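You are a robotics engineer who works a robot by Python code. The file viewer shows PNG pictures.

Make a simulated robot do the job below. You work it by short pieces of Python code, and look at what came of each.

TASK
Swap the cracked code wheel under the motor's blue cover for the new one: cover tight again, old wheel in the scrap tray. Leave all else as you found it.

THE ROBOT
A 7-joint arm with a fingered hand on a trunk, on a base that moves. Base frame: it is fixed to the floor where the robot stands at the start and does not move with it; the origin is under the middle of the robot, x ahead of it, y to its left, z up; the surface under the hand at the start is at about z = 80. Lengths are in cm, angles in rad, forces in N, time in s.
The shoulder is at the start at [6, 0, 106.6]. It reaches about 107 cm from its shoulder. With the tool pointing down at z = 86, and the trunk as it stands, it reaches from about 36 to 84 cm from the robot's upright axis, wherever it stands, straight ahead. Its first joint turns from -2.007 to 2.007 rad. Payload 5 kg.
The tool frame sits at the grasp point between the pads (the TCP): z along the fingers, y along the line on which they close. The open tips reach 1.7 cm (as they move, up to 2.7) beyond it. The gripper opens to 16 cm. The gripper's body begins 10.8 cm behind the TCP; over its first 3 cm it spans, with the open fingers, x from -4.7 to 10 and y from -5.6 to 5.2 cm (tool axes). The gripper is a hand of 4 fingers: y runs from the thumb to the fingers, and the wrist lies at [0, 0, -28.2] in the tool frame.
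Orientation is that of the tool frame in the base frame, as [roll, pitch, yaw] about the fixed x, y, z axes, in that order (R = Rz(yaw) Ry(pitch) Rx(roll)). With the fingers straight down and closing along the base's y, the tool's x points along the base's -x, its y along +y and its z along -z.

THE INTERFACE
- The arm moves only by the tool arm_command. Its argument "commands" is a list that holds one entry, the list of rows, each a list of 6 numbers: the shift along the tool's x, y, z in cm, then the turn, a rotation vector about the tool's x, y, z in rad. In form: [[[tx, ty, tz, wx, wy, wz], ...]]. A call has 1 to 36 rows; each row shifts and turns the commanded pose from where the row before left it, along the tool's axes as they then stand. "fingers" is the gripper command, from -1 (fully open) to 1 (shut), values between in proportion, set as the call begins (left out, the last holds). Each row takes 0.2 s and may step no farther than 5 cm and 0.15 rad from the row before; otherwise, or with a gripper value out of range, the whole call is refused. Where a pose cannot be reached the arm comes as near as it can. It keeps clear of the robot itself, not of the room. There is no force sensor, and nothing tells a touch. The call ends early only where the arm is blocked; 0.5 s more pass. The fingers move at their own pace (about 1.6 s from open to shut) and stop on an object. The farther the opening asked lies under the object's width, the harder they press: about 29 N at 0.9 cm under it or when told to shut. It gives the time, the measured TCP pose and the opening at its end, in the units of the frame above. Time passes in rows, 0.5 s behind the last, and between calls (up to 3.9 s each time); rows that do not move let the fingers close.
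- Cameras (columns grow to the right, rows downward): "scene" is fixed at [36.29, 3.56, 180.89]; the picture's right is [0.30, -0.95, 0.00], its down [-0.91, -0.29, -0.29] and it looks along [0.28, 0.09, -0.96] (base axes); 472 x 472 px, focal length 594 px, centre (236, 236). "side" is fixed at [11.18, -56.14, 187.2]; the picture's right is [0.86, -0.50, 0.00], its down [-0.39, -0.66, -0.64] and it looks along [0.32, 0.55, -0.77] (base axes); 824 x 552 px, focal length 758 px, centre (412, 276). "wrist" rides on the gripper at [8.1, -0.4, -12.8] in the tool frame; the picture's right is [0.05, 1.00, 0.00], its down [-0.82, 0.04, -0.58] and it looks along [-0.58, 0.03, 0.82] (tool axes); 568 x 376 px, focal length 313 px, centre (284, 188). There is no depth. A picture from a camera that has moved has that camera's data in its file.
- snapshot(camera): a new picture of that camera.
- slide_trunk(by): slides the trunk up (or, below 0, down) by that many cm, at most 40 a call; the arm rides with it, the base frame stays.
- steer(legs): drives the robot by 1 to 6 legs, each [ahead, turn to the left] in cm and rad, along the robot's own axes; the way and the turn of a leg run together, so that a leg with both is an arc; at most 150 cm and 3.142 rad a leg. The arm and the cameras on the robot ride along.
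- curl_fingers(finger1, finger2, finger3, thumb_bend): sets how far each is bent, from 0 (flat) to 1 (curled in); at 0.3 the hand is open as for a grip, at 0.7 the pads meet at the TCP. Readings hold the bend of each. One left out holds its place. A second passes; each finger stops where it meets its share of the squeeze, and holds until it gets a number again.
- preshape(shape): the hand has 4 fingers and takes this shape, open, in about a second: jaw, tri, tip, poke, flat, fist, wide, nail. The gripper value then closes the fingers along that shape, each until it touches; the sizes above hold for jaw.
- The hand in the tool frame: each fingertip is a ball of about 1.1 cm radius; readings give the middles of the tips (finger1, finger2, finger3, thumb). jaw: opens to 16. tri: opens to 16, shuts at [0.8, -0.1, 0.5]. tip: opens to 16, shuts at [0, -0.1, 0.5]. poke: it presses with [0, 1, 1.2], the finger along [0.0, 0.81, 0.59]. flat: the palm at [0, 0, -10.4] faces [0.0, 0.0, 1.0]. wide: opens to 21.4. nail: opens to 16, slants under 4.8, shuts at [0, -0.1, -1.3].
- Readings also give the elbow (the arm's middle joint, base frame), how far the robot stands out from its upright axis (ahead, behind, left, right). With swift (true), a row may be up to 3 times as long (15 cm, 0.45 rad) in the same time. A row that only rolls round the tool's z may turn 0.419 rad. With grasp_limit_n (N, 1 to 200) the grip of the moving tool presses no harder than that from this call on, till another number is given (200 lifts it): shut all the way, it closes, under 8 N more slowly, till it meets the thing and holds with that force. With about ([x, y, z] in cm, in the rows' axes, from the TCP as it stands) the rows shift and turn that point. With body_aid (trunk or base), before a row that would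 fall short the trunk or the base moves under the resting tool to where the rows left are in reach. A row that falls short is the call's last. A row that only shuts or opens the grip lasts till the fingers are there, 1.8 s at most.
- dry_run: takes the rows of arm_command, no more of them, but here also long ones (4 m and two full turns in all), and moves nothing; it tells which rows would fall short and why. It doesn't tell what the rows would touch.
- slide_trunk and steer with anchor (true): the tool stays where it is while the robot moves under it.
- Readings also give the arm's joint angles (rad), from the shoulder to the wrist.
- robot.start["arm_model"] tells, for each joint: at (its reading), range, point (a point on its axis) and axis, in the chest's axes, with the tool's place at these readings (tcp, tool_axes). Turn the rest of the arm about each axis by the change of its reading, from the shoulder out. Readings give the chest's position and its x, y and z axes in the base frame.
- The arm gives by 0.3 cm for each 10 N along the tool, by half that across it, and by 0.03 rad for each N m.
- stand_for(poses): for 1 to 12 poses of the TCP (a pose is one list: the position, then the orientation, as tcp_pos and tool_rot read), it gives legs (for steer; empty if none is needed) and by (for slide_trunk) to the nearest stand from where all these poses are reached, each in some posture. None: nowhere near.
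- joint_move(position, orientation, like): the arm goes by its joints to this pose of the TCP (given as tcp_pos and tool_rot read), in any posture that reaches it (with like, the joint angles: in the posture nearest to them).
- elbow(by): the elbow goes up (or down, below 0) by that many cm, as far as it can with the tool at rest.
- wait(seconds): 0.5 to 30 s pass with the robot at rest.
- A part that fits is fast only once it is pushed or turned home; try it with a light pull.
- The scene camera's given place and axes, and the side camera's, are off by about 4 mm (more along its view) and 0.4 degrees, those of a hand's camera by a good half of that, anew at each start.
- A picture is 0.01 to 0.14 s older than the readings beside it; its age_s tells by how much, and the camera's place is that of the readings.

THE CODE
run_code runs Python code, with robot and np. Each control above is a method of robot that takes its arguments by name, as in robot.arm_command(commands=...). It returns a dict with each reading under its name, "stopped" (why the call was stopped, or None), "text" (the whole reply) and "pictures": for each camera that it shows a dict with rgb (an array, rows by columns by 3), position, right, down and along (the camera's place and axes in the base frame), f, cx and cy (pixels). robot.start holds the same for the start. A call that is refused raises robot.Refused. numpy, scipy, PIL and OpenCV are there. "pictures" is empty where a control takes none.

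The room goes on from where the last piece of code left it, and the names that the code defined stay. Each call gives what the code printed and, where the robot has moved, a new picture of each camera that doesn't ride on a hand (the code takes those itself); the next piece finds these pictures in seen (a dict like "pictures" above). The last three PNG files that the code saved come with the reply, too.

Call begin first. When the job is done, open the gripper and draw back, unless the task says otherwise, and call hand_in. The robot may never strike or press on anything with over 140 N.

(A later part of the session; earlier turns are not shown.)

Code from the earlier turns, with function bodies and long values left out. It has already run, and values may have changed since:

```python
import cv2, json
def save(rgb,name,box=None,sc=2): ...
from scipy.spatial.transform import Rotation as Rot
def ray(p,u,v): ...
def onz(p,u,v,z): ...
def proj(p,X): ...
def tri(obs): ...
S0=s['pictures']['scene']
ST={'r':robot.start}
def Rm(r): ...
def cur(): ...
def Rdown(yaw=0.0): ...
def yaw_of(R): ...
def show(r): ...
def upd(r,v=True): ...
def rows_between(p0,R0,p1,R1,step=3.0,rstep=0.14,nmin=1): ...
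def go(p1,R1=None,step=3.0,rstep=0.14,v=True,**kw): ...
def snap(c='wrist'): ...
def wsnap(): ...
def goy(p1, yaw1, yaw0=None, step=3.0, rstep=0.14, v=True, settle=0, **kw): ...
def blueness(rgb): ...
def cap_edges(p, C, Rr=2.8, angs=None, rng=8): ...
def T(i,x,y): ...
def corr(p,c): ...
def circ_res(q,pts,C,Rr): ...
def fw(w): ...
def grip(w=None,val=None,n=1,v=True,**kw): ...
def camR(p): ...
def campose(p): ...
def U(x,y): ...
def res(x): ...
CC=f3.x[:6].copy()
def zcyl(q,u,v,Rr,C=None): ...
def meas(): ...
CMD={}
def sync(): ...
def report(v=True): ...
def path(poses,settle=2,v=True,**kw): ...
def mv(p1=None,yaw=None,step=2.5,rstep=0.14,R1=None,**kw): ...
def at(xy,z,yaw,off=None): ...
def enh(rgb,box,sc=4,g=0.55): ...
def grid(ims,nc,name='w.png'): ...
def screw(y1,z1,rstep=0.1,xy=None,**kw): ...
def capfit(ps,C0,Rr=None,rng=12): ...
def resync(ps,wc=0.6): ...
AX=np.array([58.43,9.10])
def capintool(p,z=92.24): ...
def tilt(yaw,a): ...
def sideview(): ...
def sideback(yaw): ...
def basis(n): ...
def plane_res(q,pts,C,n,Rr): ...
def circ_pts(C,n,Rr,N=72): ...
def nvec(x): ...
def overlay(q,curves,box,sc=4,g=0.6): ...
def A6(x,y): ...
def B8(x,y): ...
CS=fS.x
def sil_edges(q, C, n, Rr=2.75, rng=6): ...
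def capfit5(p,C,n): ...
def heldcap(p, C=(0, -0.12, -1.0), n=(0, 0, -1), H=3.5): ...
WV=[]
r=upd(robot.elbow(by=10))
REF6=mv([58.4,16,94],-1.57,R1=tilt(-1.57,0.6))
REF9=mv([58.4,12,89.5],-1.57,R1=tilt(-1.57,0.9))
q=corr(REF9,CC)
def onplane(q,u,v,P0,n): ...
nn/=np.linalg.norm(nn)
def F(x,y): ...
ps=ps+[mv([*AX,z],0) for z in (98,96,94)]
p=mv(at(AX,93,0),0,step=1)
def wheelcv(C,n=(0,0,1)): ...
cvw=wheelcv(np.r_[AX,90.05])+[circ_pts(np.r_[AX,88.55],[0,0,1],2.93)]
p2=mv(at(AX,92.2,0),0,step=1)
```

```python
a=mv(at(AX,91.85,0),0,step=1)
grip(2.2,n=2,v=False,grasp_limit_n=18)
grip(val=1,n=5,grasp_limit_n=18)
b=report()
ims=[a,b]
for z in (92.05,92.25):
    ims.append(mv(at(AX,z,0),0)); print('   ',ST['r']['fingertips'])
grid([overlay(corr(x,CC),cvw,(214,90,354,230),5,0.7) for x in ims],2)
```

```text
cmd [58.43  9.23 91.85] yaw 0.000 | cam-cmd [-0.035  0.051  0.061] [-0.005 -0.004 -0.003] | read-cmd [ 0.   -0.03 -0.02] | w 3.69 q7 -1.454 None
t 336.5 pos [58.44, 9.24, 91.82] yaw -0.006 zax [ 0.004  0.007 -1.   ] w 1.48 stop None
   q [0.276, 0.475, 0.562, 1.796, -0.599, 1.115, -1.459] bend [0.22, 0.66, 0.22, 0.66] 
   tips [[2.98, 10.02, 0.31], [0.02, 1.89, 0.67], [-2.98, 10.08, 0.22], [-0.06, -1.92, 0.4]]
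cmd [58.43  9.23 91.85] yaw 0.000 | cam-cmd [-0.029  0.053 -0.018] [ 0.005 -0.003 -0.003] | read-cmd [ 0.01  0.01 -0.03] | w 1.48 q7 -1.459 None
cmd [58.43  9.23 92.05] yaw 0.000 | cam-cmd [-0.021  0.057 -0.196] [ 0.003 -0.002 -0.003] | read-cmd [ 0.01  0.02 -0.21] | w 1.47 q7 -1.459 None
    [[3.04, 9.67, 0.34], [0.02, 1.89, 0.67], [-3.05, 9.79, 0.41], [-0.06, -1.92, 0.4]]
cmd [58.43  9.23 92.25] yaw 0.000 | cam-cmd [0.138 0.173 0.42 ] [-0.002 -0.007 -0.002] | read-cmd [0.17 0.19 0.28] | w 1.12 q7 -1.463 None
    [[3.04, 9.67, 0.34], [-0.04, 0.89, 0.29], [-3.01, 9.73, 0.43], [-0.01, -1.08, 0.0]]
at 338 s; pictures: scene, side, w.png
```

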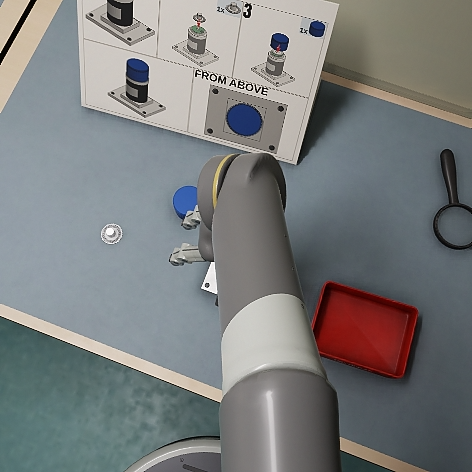

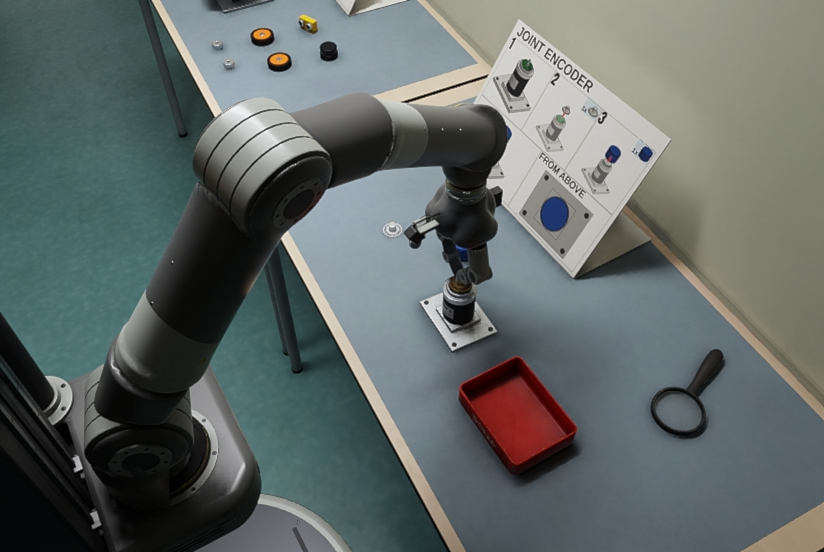

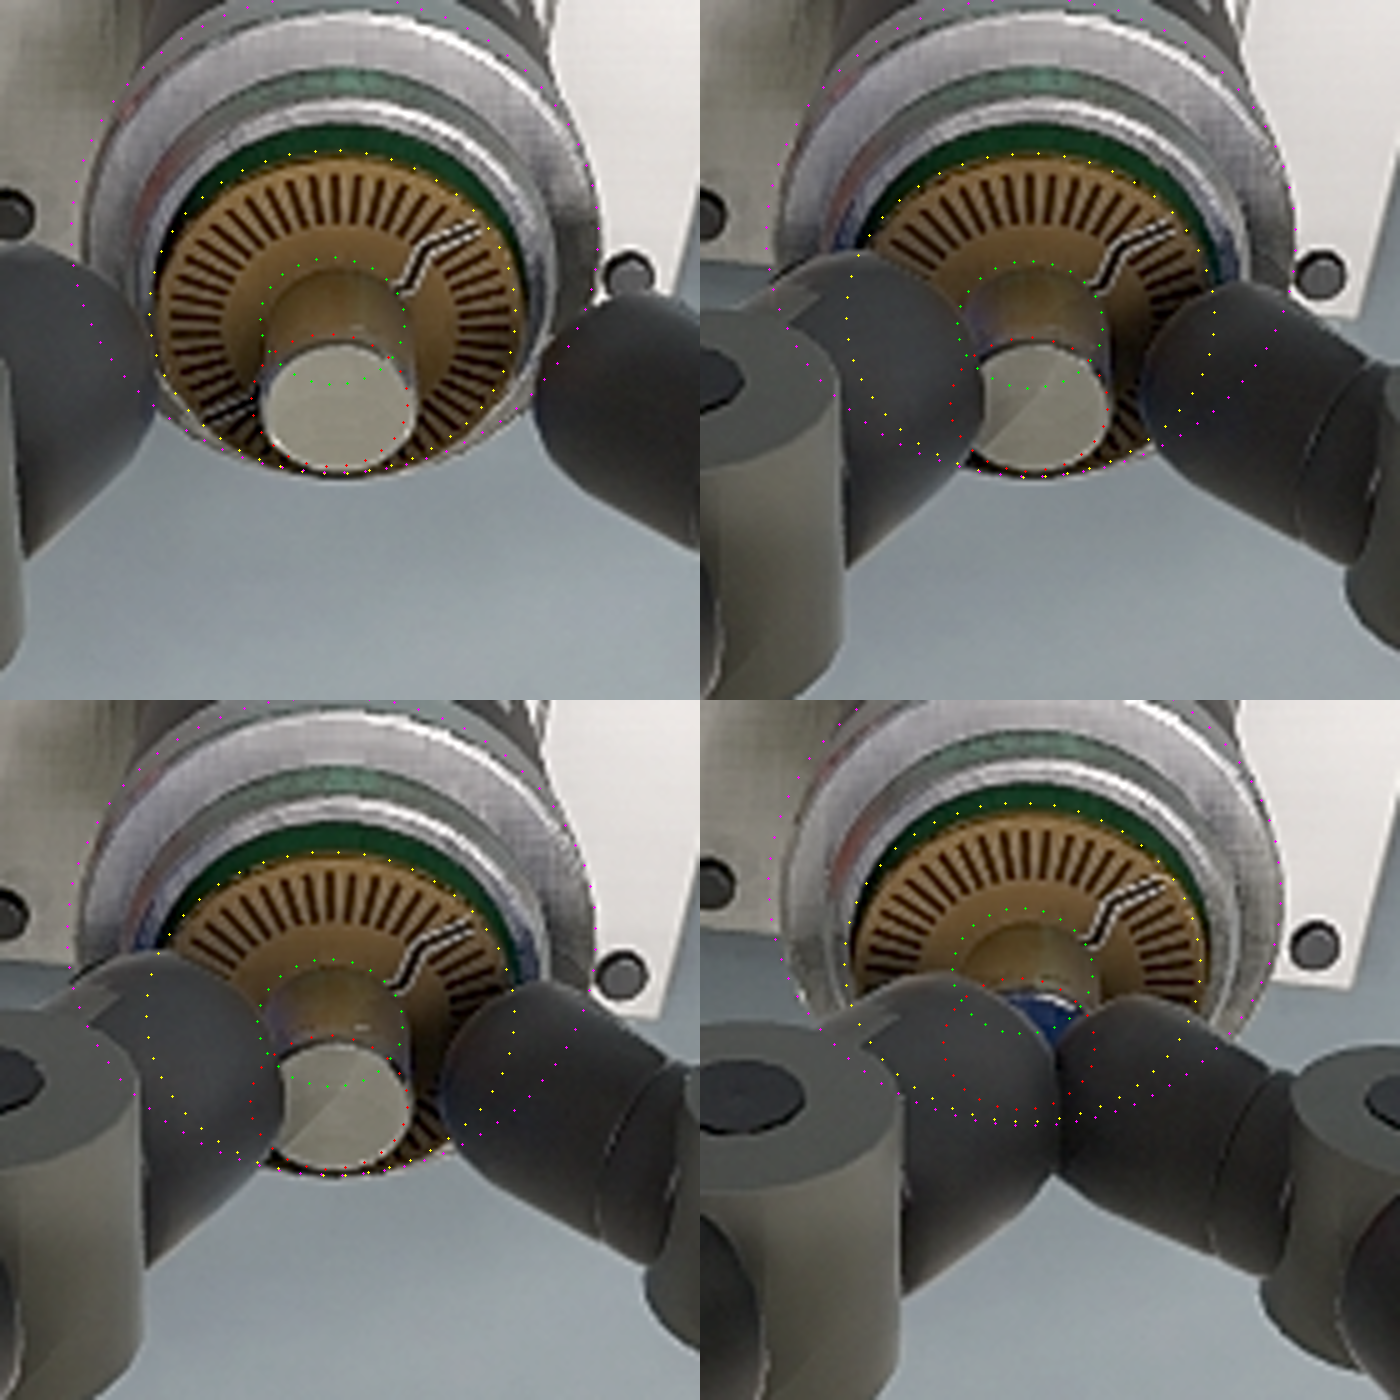

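```python
p=mv(at(AX,94,0),0,step=1)
grip(3.6,n=3,v=False)
p=mv(at(AX,97,0),0)
grid([overlay(corr(p,CC),cvw,(214,50,354,190),6,0.7)],1)
Sc=corr(S0,CS)
Pv=np.array([52,6,146.]); print(proj(Sc,Pv))
Rv=tilt(0,1.57)
rows=rows_between(CMD['p'],CMD['R'],np.array([56,8,120.]),Rdown(0),step=10,rstep=0.5)+rows_between(np.array([56,8,120.]),Rdown(0),Pv,Rv,step=3,rstep=0.14)
print(robot.dry_run(commands=[rows])['text'])
```

```text
cmd [58.43  9.23 94.  ] yaw 0.000 | cam-cmd [-0.102 -0.054  0.043] [-0.002 -0.004 -0.004] | read-cmd [ 0.09 -0.15 -0.1 ] | w 0.0 q7 -1.489 None
cmd [58.43  9.23 97.  ] yaw 0.000 | cam-cmd [ 0.007 -0.125  0.029] [-0.002 -0.005 -0.005] | read-cmd [ 0.11  0.05 -0.02] | w 3.62 q7 -1.538 None
[269.449 158.684]
would fall short: row 12, 13, 14, 15 (row 12: joint 3 at its end (1 is at the shoulder); short by 1.3 cm and 0.07 rad; the last pose is in reach with the trunk moved by 10.0 cm; with body_aid the robot looks for a place from which the rows are in reach)
fingertips at the last pose, as now bent (base frame): [[50.4, 18.3, 143.0], [52.5, 8.7, 146.0], [50.6, 18.2, 149.0], [52.3, 2.8, 146.0]]
at 342 s; pictures: scene, side, w.png
```

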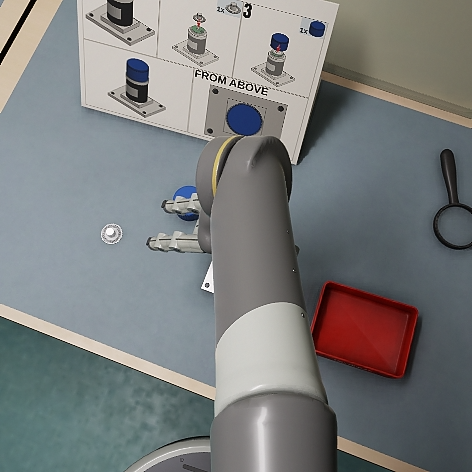

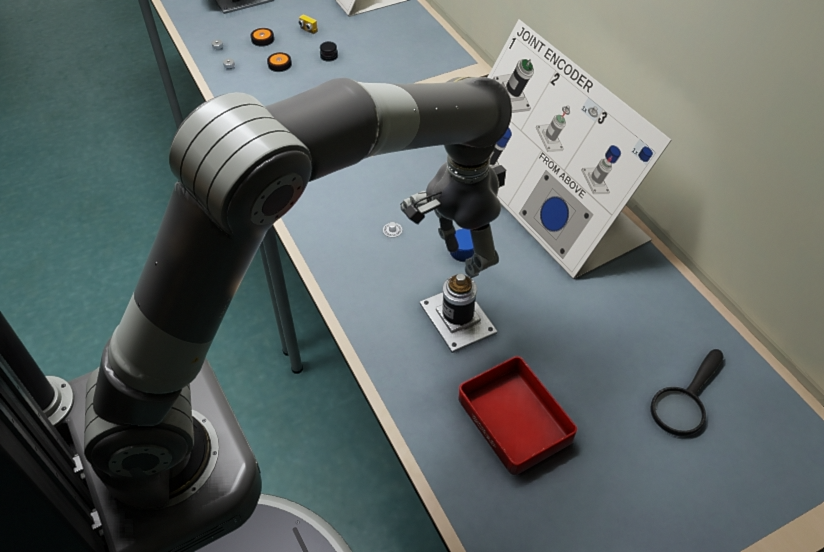

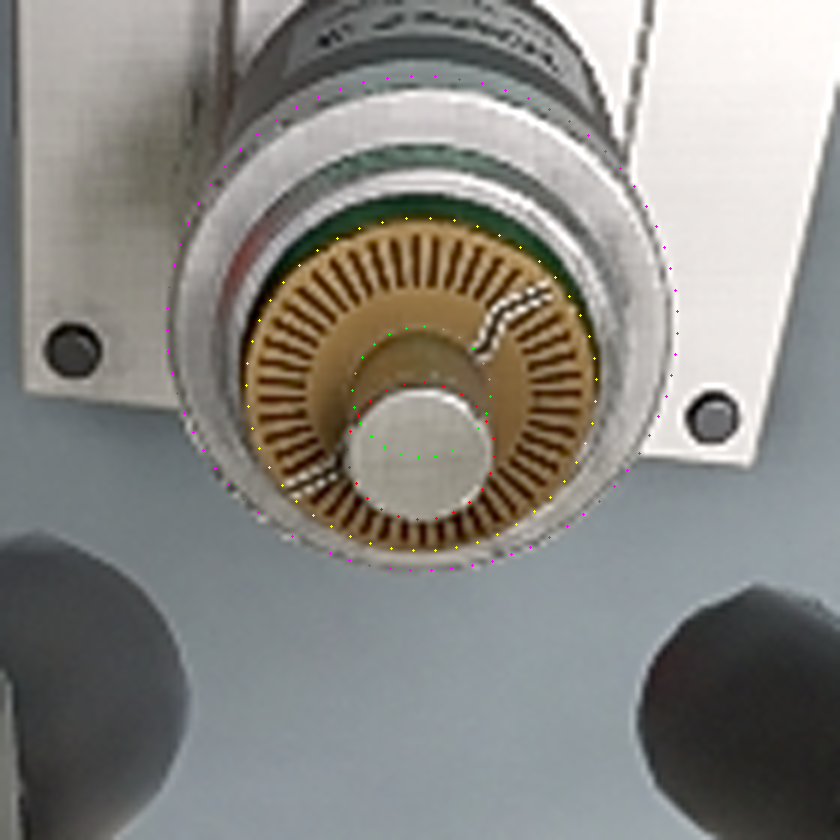

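```python
def tryp(way):
    rows=[];pp,RR=CMD['p'],CMD['R']
    for P,R in way:
        rows+=rows_between(pp,RR,np.array(P,float),R,step=6,rstep=0.25); pp,RR=np.array(P,float),R
    return robot.dry_run(commands=[rows])['text']
for Pv,a in [([58,10,146],2.1),([56,10,150],2.1),([60,10,142],2.05),([54,9,152],2.1)]:
    print(Pv,proj(Sc,np.array(Pv)),np.linalg.norm(Sc['position']-Pv), tryp([([60,9,110],Rdown(0)),([76,10,126],tilt(0,1.2)),([72,10,142],tilt(0,1.9)),(Pv,tilt(0,a))]))
```

```text
[58, 10, 146] [237.953  65.122] 42.07940000213692 every row is in reach
fingertips at the last pose, as now bent (base frame): [[58.2, 22.3, 142.7], [58.4, 12.7, 146.3], [55.3, 22.2, 148.0], [58.3, 6.8, 146.2]]
[56, 10, 150] [228.408  55.531] 37.689047345158585 every row is in reach
fingertips at the last pose, as now bent (base frame): [[56.2, 22.3, 146.7], [56.4, 12.7, 150.3], [53.3, 22.2, 152.0], [56.3, 6.8, 150.2]]
[60, 10, 142] [245.633  72.838] 46.485347361228534 every row is in reach
fingertips at the last pose, as now bent (base frame): [[60.0, 22.4, 138.7], [60.5, 12.7, 142.3], [57.4, 22.2, 144.1], [60.3, 6.8, 142.2]]
[54, 9, 152] [234.212  69.075] 34.806795265132486 every row is in reach
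fingertips at the last pose, as now bent (base frame): [[54.2, 21.3, 148.7], [54.4, 11.7, 152.3], [51.3, 21.2, 154.0], [54.3, 5.8, 152.2]]
at 342 s; pictures: scene, side
```

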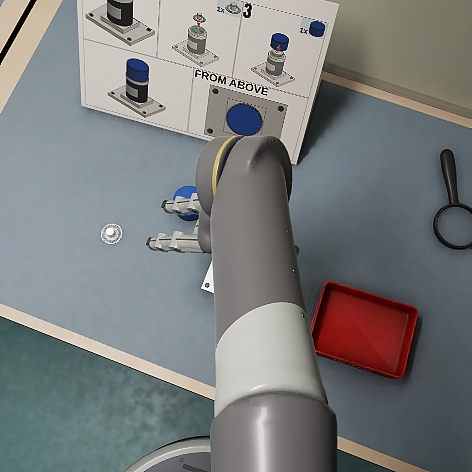

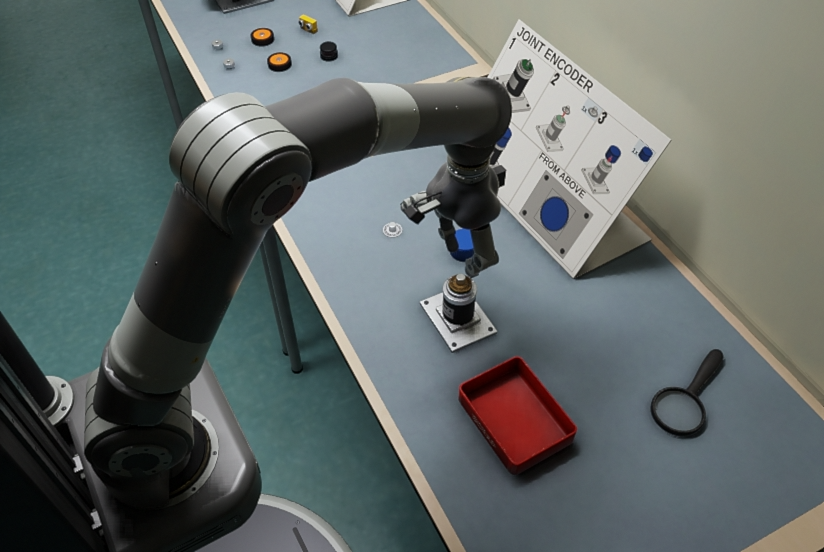

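```python
WAY=[([60,9,110],0),([68,10,118],0.6),([76,10,126],1.2),([74,10,134],1.55),([72,10,142],1.9),([63,9.5,147],2.0),([54,9,152],2.1)]
ok=True
for P,a in WAY:
    mv(P,0,R1=tilt(0,a),step=3,v=False); e=ST['r']['elbow']; print(P,e,ST['r']['joint angles'],ST['r']['stopped'])
    if e[2]<102 or ST['r']['stopped']: ok=False;break
if ok:
    PROF=[]
    for sh,w in [('tip',3.6),('tip',1.5),('nail',3.8),('nail',1.5)]:
        if ST['r']['shape']!=sh: upd(robot.preshape(shape=sh),False)
        r=grip(w,n=4,v=False); pw_=report(False); sc=snap('scene'); PROF.append((sh,w,r['fingertips'],pw_,sc)); print(sh,w,r['gripper_width'],r['fingertips'])
    def rect(sc,pw_,x=0,S=70):
        q=corr(sc,CS); pm,Rq=campose(pw_)
        yy,zz=np.meshgrid(np.arange(-6,6,1/S),np.arange(-4.5,2.8,1/S))
        uv=proj(q,pm+np.stack([np.full_like(yy,x),yy,zz],-1)@Rq.T)
        im=cv2.remap(enh(q['rgb'],(0,0,472,472),1,0.6),(uv[...,0]-0.5).astype(np.float32),(uv[...,1]-0.5).astype(np.float32),cv2.INTER_CUBIC)
        return im
    ims=[]
    for sh,w,ft,pw_,sc in PROF:
        im=rect(sc,pw_)
        for t in (ft[1],ft[3]): cv2.circle(im,(int((t[1]+6)*70),int((t[2]+4.5)*70)),77,(255,255,0),1)
        cv2.line(im,(420,0),(420,600),(255,0,0),1); cv2.line(im,(0,315),(840,315),(255,0,0),1)
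        ims.append(im)
    grid(ims,2)
```

```text
[60, 9, 110] [22.23, -2.11, 142.04] [0.272, 0.344, 0.571, 1.477, -0.682, 1.642, -1.751] None
[68, 10, 118] [14.14, -0.39, 144.61] [0.314, 0.119, 0.579, 1.656, -0.531, 0.951, -1.447] None
[76, 10, 126] [12.22, 0.56, 144.96] [0.185, 0.066, 0.424, 1.834, -1.424, 0.274, -0.23] None
[74, 10, 134] [8.81, 0.89, 145.56] [0.168, -0.028, 0.403, 1.976, -2.667, 0.492, 0.908] None
[72, 10, 142] [12.47, -9.87, 143.68] [-1.803, -0.307, -1.349, 2.009, -2.857, 0.935, 0.524] None
[63, 9.5, 147] [2.86, -8.48, 144.41] [-0.979, -0.309, -0.552, 2.131, -2.838, 0.911, 0.614] None
[54, 9, 152] [-1.44, -3.31, 144.34] [-0.394, -0.312, -0.063, 2.152, -2.841, 0.799, 0.829] None
tip 3.6 3.63 [[2.95, 12.43, -1.47], [0.01, 2.8, 0.58], [-3.04, 12.22, -1.23], [0.04, -3.11, 0.35]]
tip 1.5 1.5 [[3.03, 12.29, -1.3], [-0.01, 1.88, 0.62], [-2.97, 11.55, -0.81], [-0.05, -2.01, 0.3]]
nail 3.8 3.84 [[2.95, 12.46, -1.57], [-0.04, 2.94, -1.18], [-3.0, 12.5, -1.51], [-0.03, -3.19, -1.3]]
nail 1.5 1.38 [[3.01, 11.9, -0.87], [0.0, 1.8, -1.24], [-2.96, 12.43, -1.47], [0.03, -1.97, -1.37]]
at 366 s; pictures: scene, side, w.png
```

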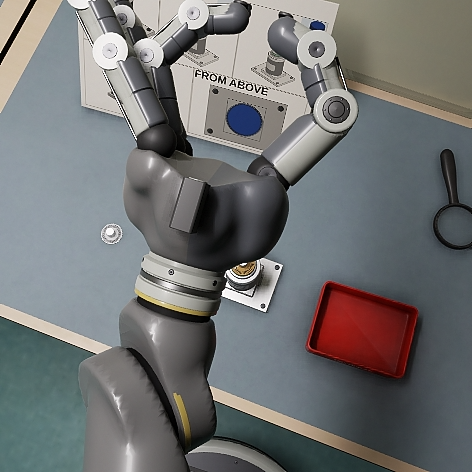

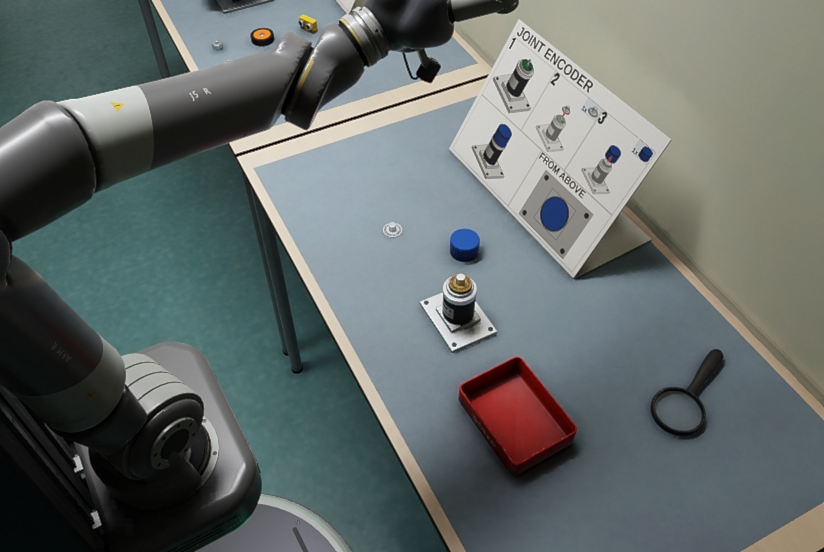

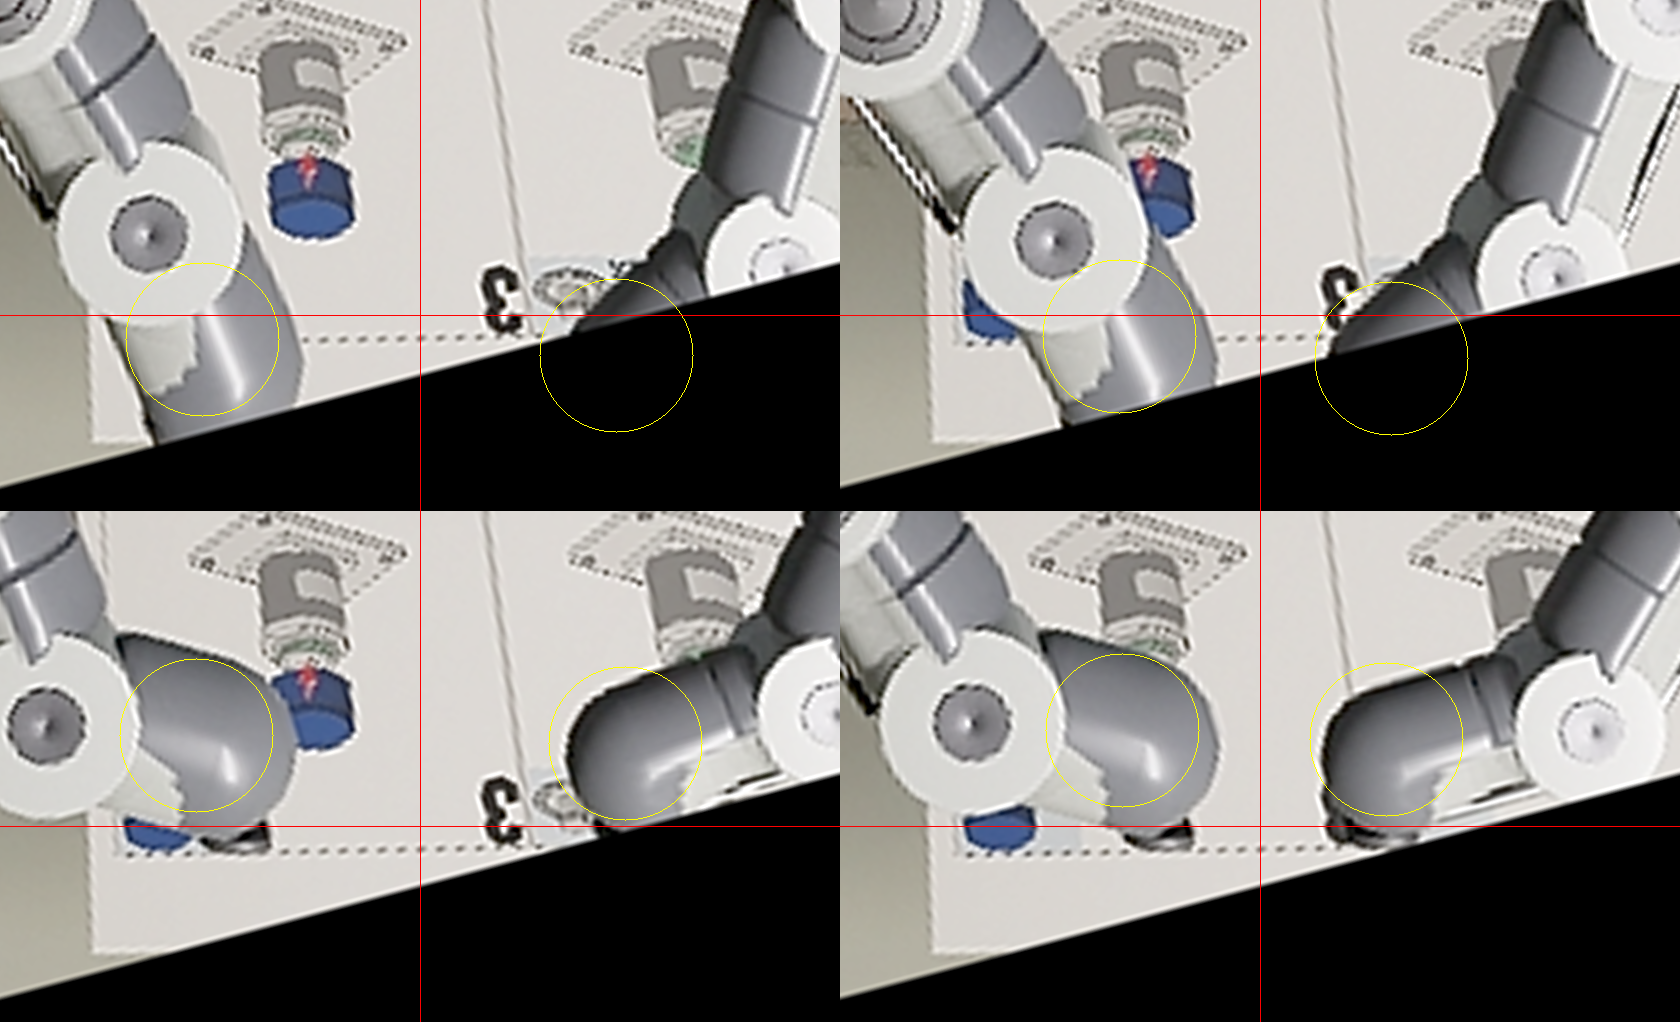

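```python
report(); print(ST['r']['text']); print(proj(Sc,campose(PROF[-1][3])[0]), proj(Sc,CMD['p']))
for c in (PROF[-1][4],S0): print({k:v for k,v in c.items() if k!='rgb'})
```

```text
cmd [ 54.   9. 152.] yaw 0.000 | cam-cmd [ 7.827  0.277 -4.949] [ 0.006  0.201 -0.007] | read-cmd [ 7.98  0.33 -4.87] | w 1.38 q7 0.827 None
t: 366.4
tcp_pos: [61.98, 9.33, 147.13]
tool_rot: [0.017, 1.242, 0.011]
gripper_width: 1.38
shape: nail
bend: [0.05, 0.72, 0.01, 0.57]
fingertips: [[3.01, 11.9, -0.87], [0.0, 1.8, -1.24], [-2.96, 12.43, -1.47], [0.03, -1.97, -1.37]]
joint angles: [-0.394, -0.312, -0.065, 2.152, -2.841, 0.799, 0.827]
elbow: [-1.44, -3.31, 144.34]
joints allow a turn about the tool's z of: [2.094, -0.175]
trunk travel left (down, up): [-67.5, 31.5]
robot x, y, heading: [0.16, -0.08, 0.001]
stands out: [63.9, 30.2, 34.5, 34.5]
chest position: [0.0, -0.03, 106.54]
chest axes: [[1.0, 0.0, 0.0], [0.0, 1.0, -0.0001], [0.0, 0.0001, 1.0]]
[264.859  12.213] [234.212  69.075]
{'position': array([ 36.29,   3.56, 180.89]), 'right': array([ 0.3  , -0.954,  0.   ]), 'down': array([-0.913, -0.287, -0.289]), 'along': array([ 0.276,  0.087, -0.957]), 'f': 594.2, 'cx': 236.0, 'cy': 236.0, 'age_s': 0.094}
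{'position': array([ 36.29,   3.56, 180.89]), 'right': array([ 0.3  , -0.954,  0.   ]), 'down': array([-0.913, -0.287, -0.289]), 'along': array([ 0.276,  0.087, -0.957]), 'f': 594.2, 'cx': 236.0, 'cy': 236.0, 'age_s': 0.12}
at 366 s; pictures: none, as the robot has not moved
```

```python
def path(poses,settle=2,v=True,**kw):
    rows=[];pp,RR=CMD['p'],CMD['R']
    for pn,Rn in poses:
        rows.append([float(x) for x in list(RR.T@(pn-pp))+list(Rot.from_matrix(RR.T@Rn).as_rotvec())]); pp,RR=pn,Rn
    rows+=[[0.]*6]*settle
    for i in range(0,len(rows),36):
        r=robot.arm_command(commands=[rows[i:i+36]],**kw); upd(r,False)
        if r['stopped'] or 'short' in r['text']:
            print('STOPPED',r['text']); sync(); report(); raise RuntimeError('stopped')
    CMD['p'],CMD['R']=pp.copy(),RR.copy()
    p=report(v); pm,Rq=campose(p)
    if np.linalg.norm(pm-pp)>1.2 or Rot.from_matrix(Rq@RR.T).magnitude()>0.08:
        print('OFF',r['text']); sync(); raise RuntimeError('off')
    return p
sync(); CMD['yaw']=ST['yaw']=0.0
mv([62,9.3,139.5],0,R1=tilt(0,1.95))
PROF=[]
for sh,w in [('nail',1.5),('nail',3.8),('tip',3.6),('tip',1.5)]:
    if ST['r']['shape']!=sh: upd(robot.preshape(shape=sh),False)
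    r=grip(w,n=4,v=False); pw_=report(False); sc=snap('scene'); PROF.append((sh,w,r['fingertips'],pw_,sc)); print(sh,w,r['gripper_width'],r['fingertips'])
ims=[]
for sh,w,ft,pw_,sc in PROF:
    im=rect(sc,pw_)
    for t in (ft[1],ft[3]): cv2.circle(im,(int((t[1]+6)*70),int((t[2]+4.5)*70)),77,(255,255,0),1)
    cv2.line(im,(420,0),(420,600),(255,0,0),1); cv2.line(im,(0,315),(840,315),(255,0,0),1)
    ims.append(im)
grid(ims,2)
```

```text
STOPPED t: 367.5
tcp_pos: [61.97, 9.36, 145.29]
tool_rot: [0.023, 1.235, 0.007]
gripper_width: 1.38
shape: nail
bend: [0.05, 0.71, 0.01, 0.57]
fingertips: [[2.99, 11.96, -1.01], [0.0, 1.8, -1.24], [-2.96, 12.43, -1.47], [0.03, -1.97, -1.37]]
joint angles: [-0.656, -0.309, -0.269, 2.19, -2.861, 0.916, 0.724]
elbow: [0.22, -5.8, 144.36]
out of reach, approached as far as the arm can: row 2 (row 2: joint 2, 5 at its end (1 is at the shoulder); short by 1.9 cm and 0.017 rad)
joints allow a turn about the tool's z of: [2.269, -3.665]
trunk travel left (down, up): [-67.5, 31.5]
robot x, y, heading: [0.16, -0.08, 0.001]
stands out: [64.0, 30.2, 34.5, 34.5]
chest position: [0.01, -0.02, 106.54]
chest axes: [[1.0, 0.0, -0.0001], [0.0, 1.0, -0.0002], [0.0001, 0.0002, 1.0]]
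cmd [ 61.926   9.434 145.495] yaw -3.137 | cam-cmd [0. 0. 0.] [0. 0. 0.] | read-cmd [ 0.044 -0.074 -0.205] | w 1.38 q7 0.724 None
Traceback (most recent call last):
  File "code47", line 17, in <module>
    mv([62,9.3,139.5],0,R1=tilt(0,1.95))
    ~~^^^^^^^^^^^^^^^^^^^^^^^^^^^^^^^^^^
  File "code11", line 32, in mv
    return path(poses,**kw)
  File "code47", line 10, in path
    print('STOPPED',r['text']); sync(); report(); raise RuntimeError('stopped')
                                                  ^^^^^^^^^^^^^^^^^^^^^^^^^^^^^
RuntimeError: stopped
at 367 s; pictures: scene, side
```

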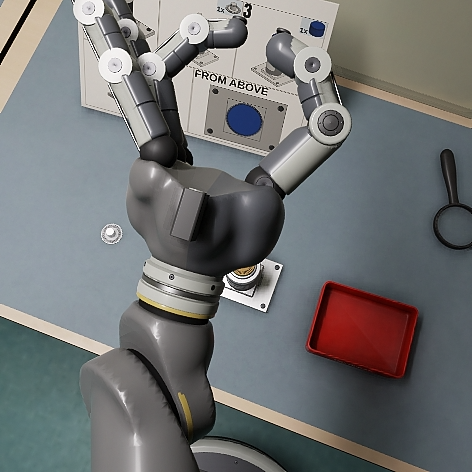

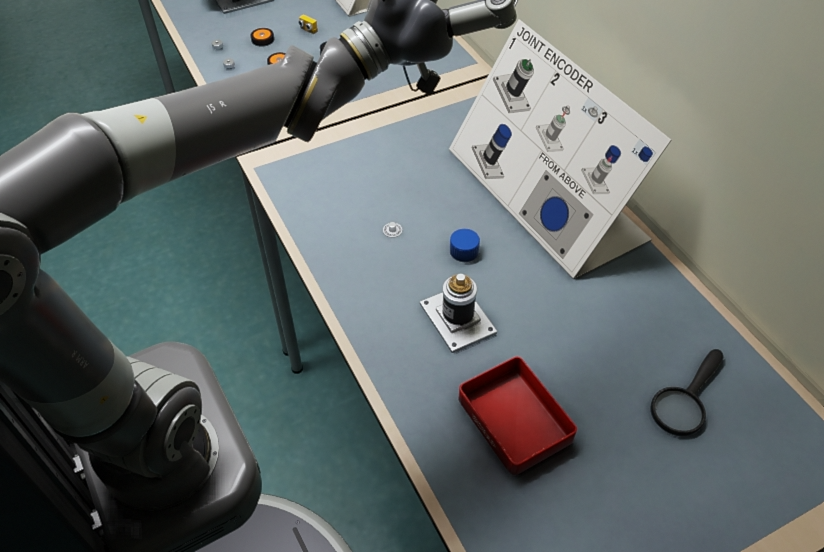

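```python
upd(robot.slide_trunk(by=-4),False)
PROF=[]
for sh,w in [('nail',1.5),('nail',3.8),('tip',3.6),('tip',1.5)]:
    if ST['r']['shape']!=sh: upd(robot.preshape(shape=sh),False)
    r=grip(w,n=4,v=False); pw_=report(False); sc=snap('scene'); PROF.append((sh,w,r['fingertips'],pw_,sc)); print(sh,w,r['gripper_width'],r['fingertips'],r['tcp_pos'])
ims=[]
for sh,w,ft,pw_,sc in PROF:
    im=rect(sc,pw_)
    for t in (ft[1],ft[3]): cv2.circle(im,(int((t[1]+6)*70),int((t[2]+4.5)*70)),77,(255,255,0),1)
    cv2.line(im,(420,0),(420,600),(255,0,0),1); cv2.line(im,(0,315),(840,315),(255,0,0),1)
    ims.append(im)
grid(ims,2)
r=upd(robot.slide_trunk(by=4)); print(r['trunk travel left (down, up)'])
```

```text
nail 1.5 1.38 [[2.99, 11.96, -1.01], [0.0, 1.8, -1.24], [-2.96, 12.43, -1.47], [0.03, -1.97, -1.37]] [62.01, 9.46, 141.35]
nail 3.8 3.7 [[2.99, 11.96, -1.01], [-0.02, 2.92, -1.13], [-2.96, 12.43, -1.47], [-0.03, -3.22, -1.38]] [62.01, 9.46, 141.35]
tip 3.6 3.54 [[3.02, 12.46, -1.55], [0.06, 2.91, 0.72], [-3.01, 12.22, -1.29], [0.1, -3.13, 0.43]] [62.01, 9.46, 141.35]
tip 1.5 1.37 [[3.06, 12.31, -1.3], [-0.02, 1.82, 0.65], [-3.0, 12.55, -1.54], [-0.03, -1.99, 0.37]] [62.01, 9.46, 141.35]
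t 377.8 pos [62.04, 9.48, 145.32] yaw -3.133 zax [ 0.945 -0.014  0.328] w 1.37 stop None
   q [-0.682, -0.311, -0.29, 2.19, -2.859, 0.922, 0.714] bend [0.02, 0.66, 0.01, 0.66] 
   tips [[3.06, 12.31, -1.3], [-0.02, 1.82, 0.65], [-3.0, 12.55, -1.54], [-0.03, -1.99, 0.37]]
[-67.5, 31.5]
at 378 s; pictures: scene, side, w.png
```

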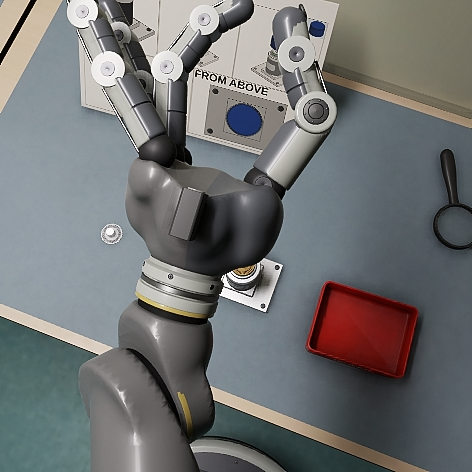

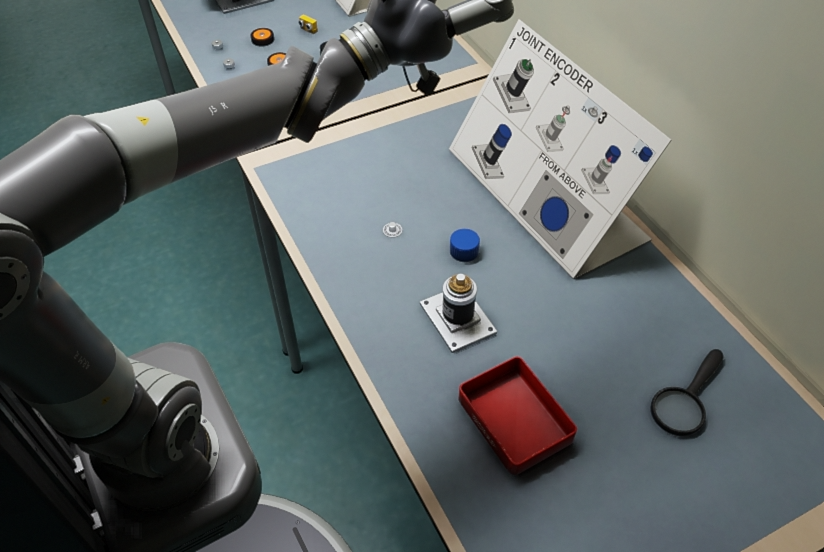

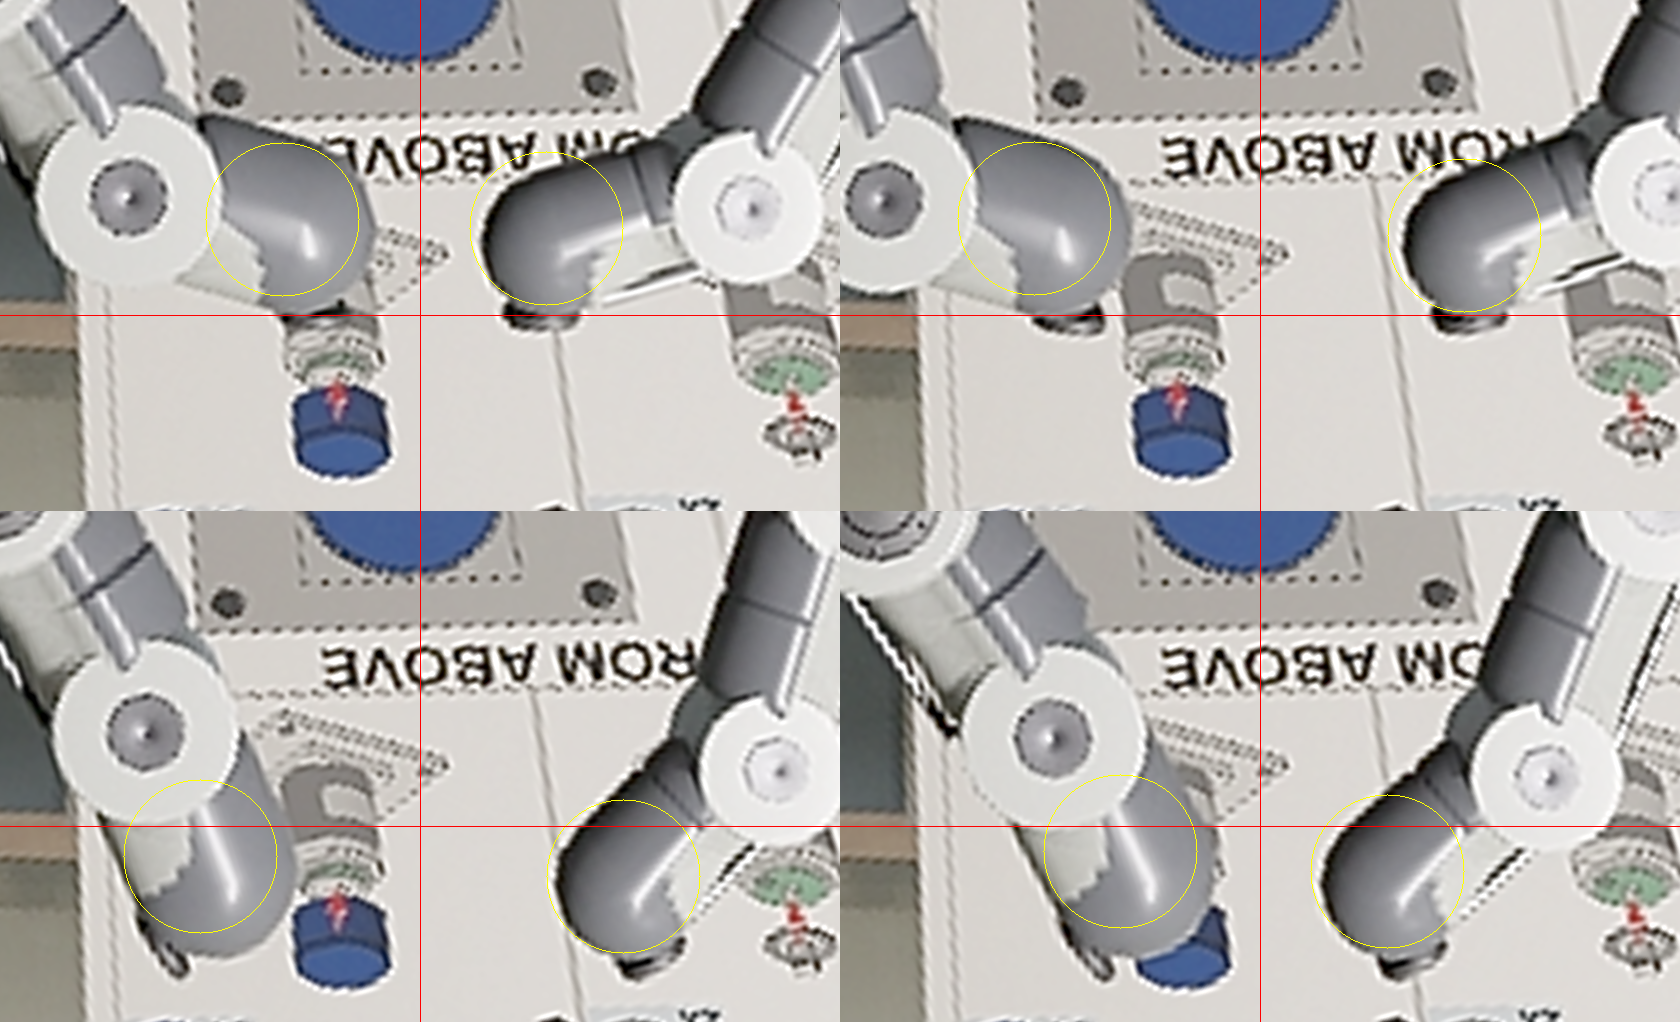

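```python
r=upd(robot.joint_move(position=[58.4,9.1,112],orientation=[-3.1416,0,3.1416],like=[-0.11,0.3,0.075,1.45,-0.45,1.6,-1.8]))
print(r['text'])
upd(robot.preshape(shape='nail'),False)
grip(4.4,n=3)
ST['yaw']=0; sync()
ps=[mv([*AX,z],0) for z in (106,102,99,96,94)]
resync(ps)
```

```text
t 382.4 pos [58.51, 9.04, 112.04] yaw -0.001 zax [-0.002  0.004 -1.   ] w 1.37 stop None
   q [-0.124, 0.264, 0.058, 1.478, -0.52, 1.681, -1.897] bend [0.02, 0.66, 0.01, 0.66] 
   tips [[3.06, 12.31, -1.3], [-0.02, 1.82, 0.65], [-3.0, 12.55, -1.54], [-0.03, -1.99, 0.37]]
t: 382.4
tcp_pos: [58.51, 9.04, 112.04]
tool_rot: [3.138, -0.002, 3.141]
gripper_width: 1.37
shape: tip
bend: [0.02, 0.66, 0.01, 0.66]
fingertips: [[3.06, 12.31, -1.3], [-0.02, 1.82, 0.65], [-3.0, 12.55, -1.54], [-0.03, -1.99, 0.37]]
joint angles: [-0.124, 0.264, 0.058, 1.478, -0.52, 1.681, -1.897]
elbow: [19.89, 2.09, 143.01]
trunk travel left (down, up): [-67.5, 31.5]
robot x, y, heading: [0.16, -0.08, 0.001]
stands out: [64.3, 30.2, 34.5, 34.5]
chest position: [0.02, -0.05, 106.6]
chest axes: [[1.0, 0.0, -0.0002], [0.0, 1.0, 0.0], [0.0002, 0.0, 1.0]]
t 386.4 pos [58.5, 9.01, 112.03] yaw -0.003 zax [-0.002  0.004 -1.   ] w 4.23 stop None
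   q [-0.124, 0.264, 0.058, 1.478, -0.52, 1.679, -1.895] bend [0.01, 0.63, 0.02, 0.5] 
   tips [[3.02, 12.33, -1.37], [0.02, 3.15, -1.18], [-2.97, 12.43, -1.45], [0.04, -3.5, -1.48]]
cmd [ 58.43   9.1  106.  ] yaw 0.000 | cam-cmd [ 0.079 -0.056  0.023] [-0.003 -0.     0.001] | read-cmd [ 0.09 -0.07  0.02] | w 4.23 q7 -1.815 None
cmd [ 58.43   9.1  102.  ] yaw 0.000 | cam-cmd [ 0.057 -0.067  0.036] [-0.002  0.001  0.   ] | read-cmd [-0.05 -0.08 -0.06] | w 4.23 q7 -1.77 None
cmd [58.43  9.1  99.  ] yaw 0.000 | cam-cmd [-0.059 -0.037  0.059] [-0.001  0.     0.001] | read-cmd [-0.05 -0.03 -0.06] | w 4.23 q7 -1.737 None
cmd [58.43  9.1  96.  ] yaw 0.000 | cam-cmd [-0.096 -0.065 -0.052] [-0.002  0.002  0.001] | read-cmd [-0.01 -0.05 -0.02] | w 4.23 q7 -1.705 None
cmd [58.43  9.1  94.  ] yaw 0.000 | cam-cmd [-0.133 -0.088  0.048] [-0.003 -0.001  0.001] | read-cmd [ 0.01 -0.01 -0.04] | w 4.23 q7 -1.684 None
resync [-0.019 -0.057  0.001] [ 0.002  0.    -0.001]
at 391 s; pictures: scene, side
```

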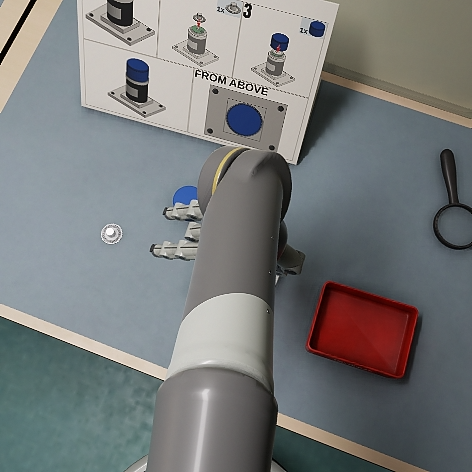

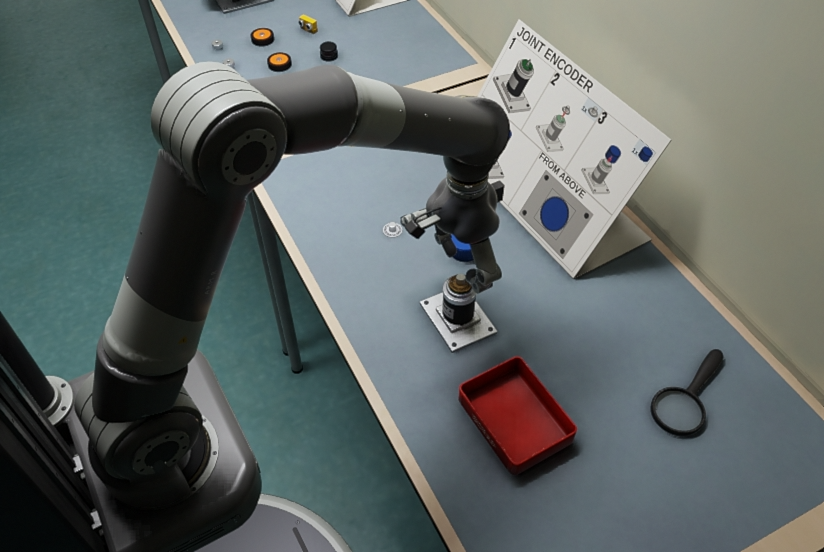

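```python
OFF=np.array([0,-0.13,0])
def shift(a,b,box):
    A=cv2.cvtColor(a['rgb'],cv2.COLOR_RGB2GRAY).astype(np.float32); B=cv2.cvtColor(b['rgb'],cv2.COLOR_RGB2GRAY).astype(np.float32)
    m=12; T_=A[box[1]:box[3],box[0]:box[2]]; S_=B[box[1]-m:box[3]+m,box[0]-m:box[2]+m]
    r=cv2.matchTemplate(S_,T_,cv2.TM_CCOEFF_NORMED); j,i=np.unravel_index(np.argmax(r),r.shape)
    def sub(l,c,rr): return 0.5*(l-rr)/(l-2*c+rr)
    dx=sub(r[j,i-1],r[j,i],r[j,i+1]) if 0<i<r.shape[1]-1 else 0; dy=sub(r[j-1,i],r[j,i],r[j+1,i]) if 0<j<r.shape[0]-1 else 0
    return np.array([i-m+dx,j-m+dy])
grip(2.4,n=3)
mv(at(AX,92,0),0,step=1)
prev=mv(at(AX,90.7,0),0,step=0.7); TS=[prev]
for z in (90.5,90.35,90.2,90.05,89.9):
    p=mv(at(AX,z,0),0); print('    shift',shift(prev,p,(250,110,315,150)),ST['r']['fingertips'][1::2]); prev=p; TS.append(p)
grid([overlay(corr(x,CC),cvw,(204,100,364,240),5,0.7) for x in (TS[0],TS[-1])],2)
mv(at(AX,90.7,0),0)
```

```text
t 392.8 pos [58.47, 9.1, 93.94] yaw 0.002 zax [ 0.    -0.003 -1.   ] w 2.37 stop None
   q [-0.115, 0.391, 0.072, 1.775, -0.347, 1.145, -1.684] bend [0.03, 0.7, 0.01, 0.54] 
   tips [[3.01, 12.19, -1.28], [0.0, 2.2, -1.15], [-3.0, 12.51, -1.51], [-0.02, -2.45, -1.39]]
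cmd [58.43  9.23 92.  ] yaw 0.000 | cam-cmd [ 0.086 -0.028  0.028] [-0.002 -0.001  0.001] | read-cmd [-0.07  0.15  0.01] | w 2.39 q7 -1.66 None
cmd [58.43  9.23 90.7 ] yaw 0.000 | cam-cmd [ 0.002 -0.067 -0.008] [-0.003 -0.001  0.001] | read-cmd [-0.03 -0.14 -0.09] | w 2.39 q7 -1.649 None
cmd [58.43  9.23 90.5 ] yaw 0.000 | cam-cmd [-0.07  -0.147  0.   ] [-0.003 -0.001  0.001] | read-cmd [-0.04 -0.01  0.04] | w 2.39 q7 -1.648 None
    shift [-0.594  0.305] [[0.0, 2.2, -1.15], [-0.02, -2.45, -1.39]]
cmd [58.43  9.23 90.35] yaw 0.000 | cam-cmd [-0.049 -0.145 -0.052] [-0.002 -0.002  0.001] | read-cmd [ 0.04  0.11 -0.04] | w 2.39 q7 -1.646 None
    shift [-0.131  1.048] [[0.0, 2.2, -1.15], [-0.02, -2.45, -1.39]]
cmd [58.43  9.23 90.2 ] yaw 0.000 | cam-cmd [-0.072 -0.029  0.017] [-0.001  0.001  0.   ] | read-cmd [ 0.   -0.1   0.11] | w 2.39 q7 -1.644 None
    shift [-0.176  1.061] [[0.0, 2.2, -1.15], [-0.02, -2.45, -1.39]]
cmd [58.43  9.23 90.05] yaw 0.000 | cam-cmd [ 0.042 -0.     0.052] [-0.003 -0.001  0.002] | read-cmd [0.01 0.   0.11] | w 2.39 q7 -1.642 None
    shift [-0.11   1.093] [[0.0, 2.2, -1.15], [-0.02, -2.45, -1.39]]
cmd [58.43  9.23 89.9 ] yaw 0.000 | cam-cmd [ 0.025 -0.085 -0.041] [-0.004 -0.002  0.   ] | read-cmd [ 0.08 -0.04  0.01] | w 2.39 q7 -1.641 None
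    shift [-0.202  1.128] [[0.0, 2.2, -1.15], [-0.02, -2.45, -1.39]]
cmd [58.43  9.23 90.7 ] yaw 0.000 | cam-cmd [ 0.084 -0.073 -0.061] [-0.002 -0.002  0.002] | read-cmd [ 0.11 -0.05 -0.09] | w 2.39 q7 -1.648 None
at 399 s; pictures: scene, side, w.png
```

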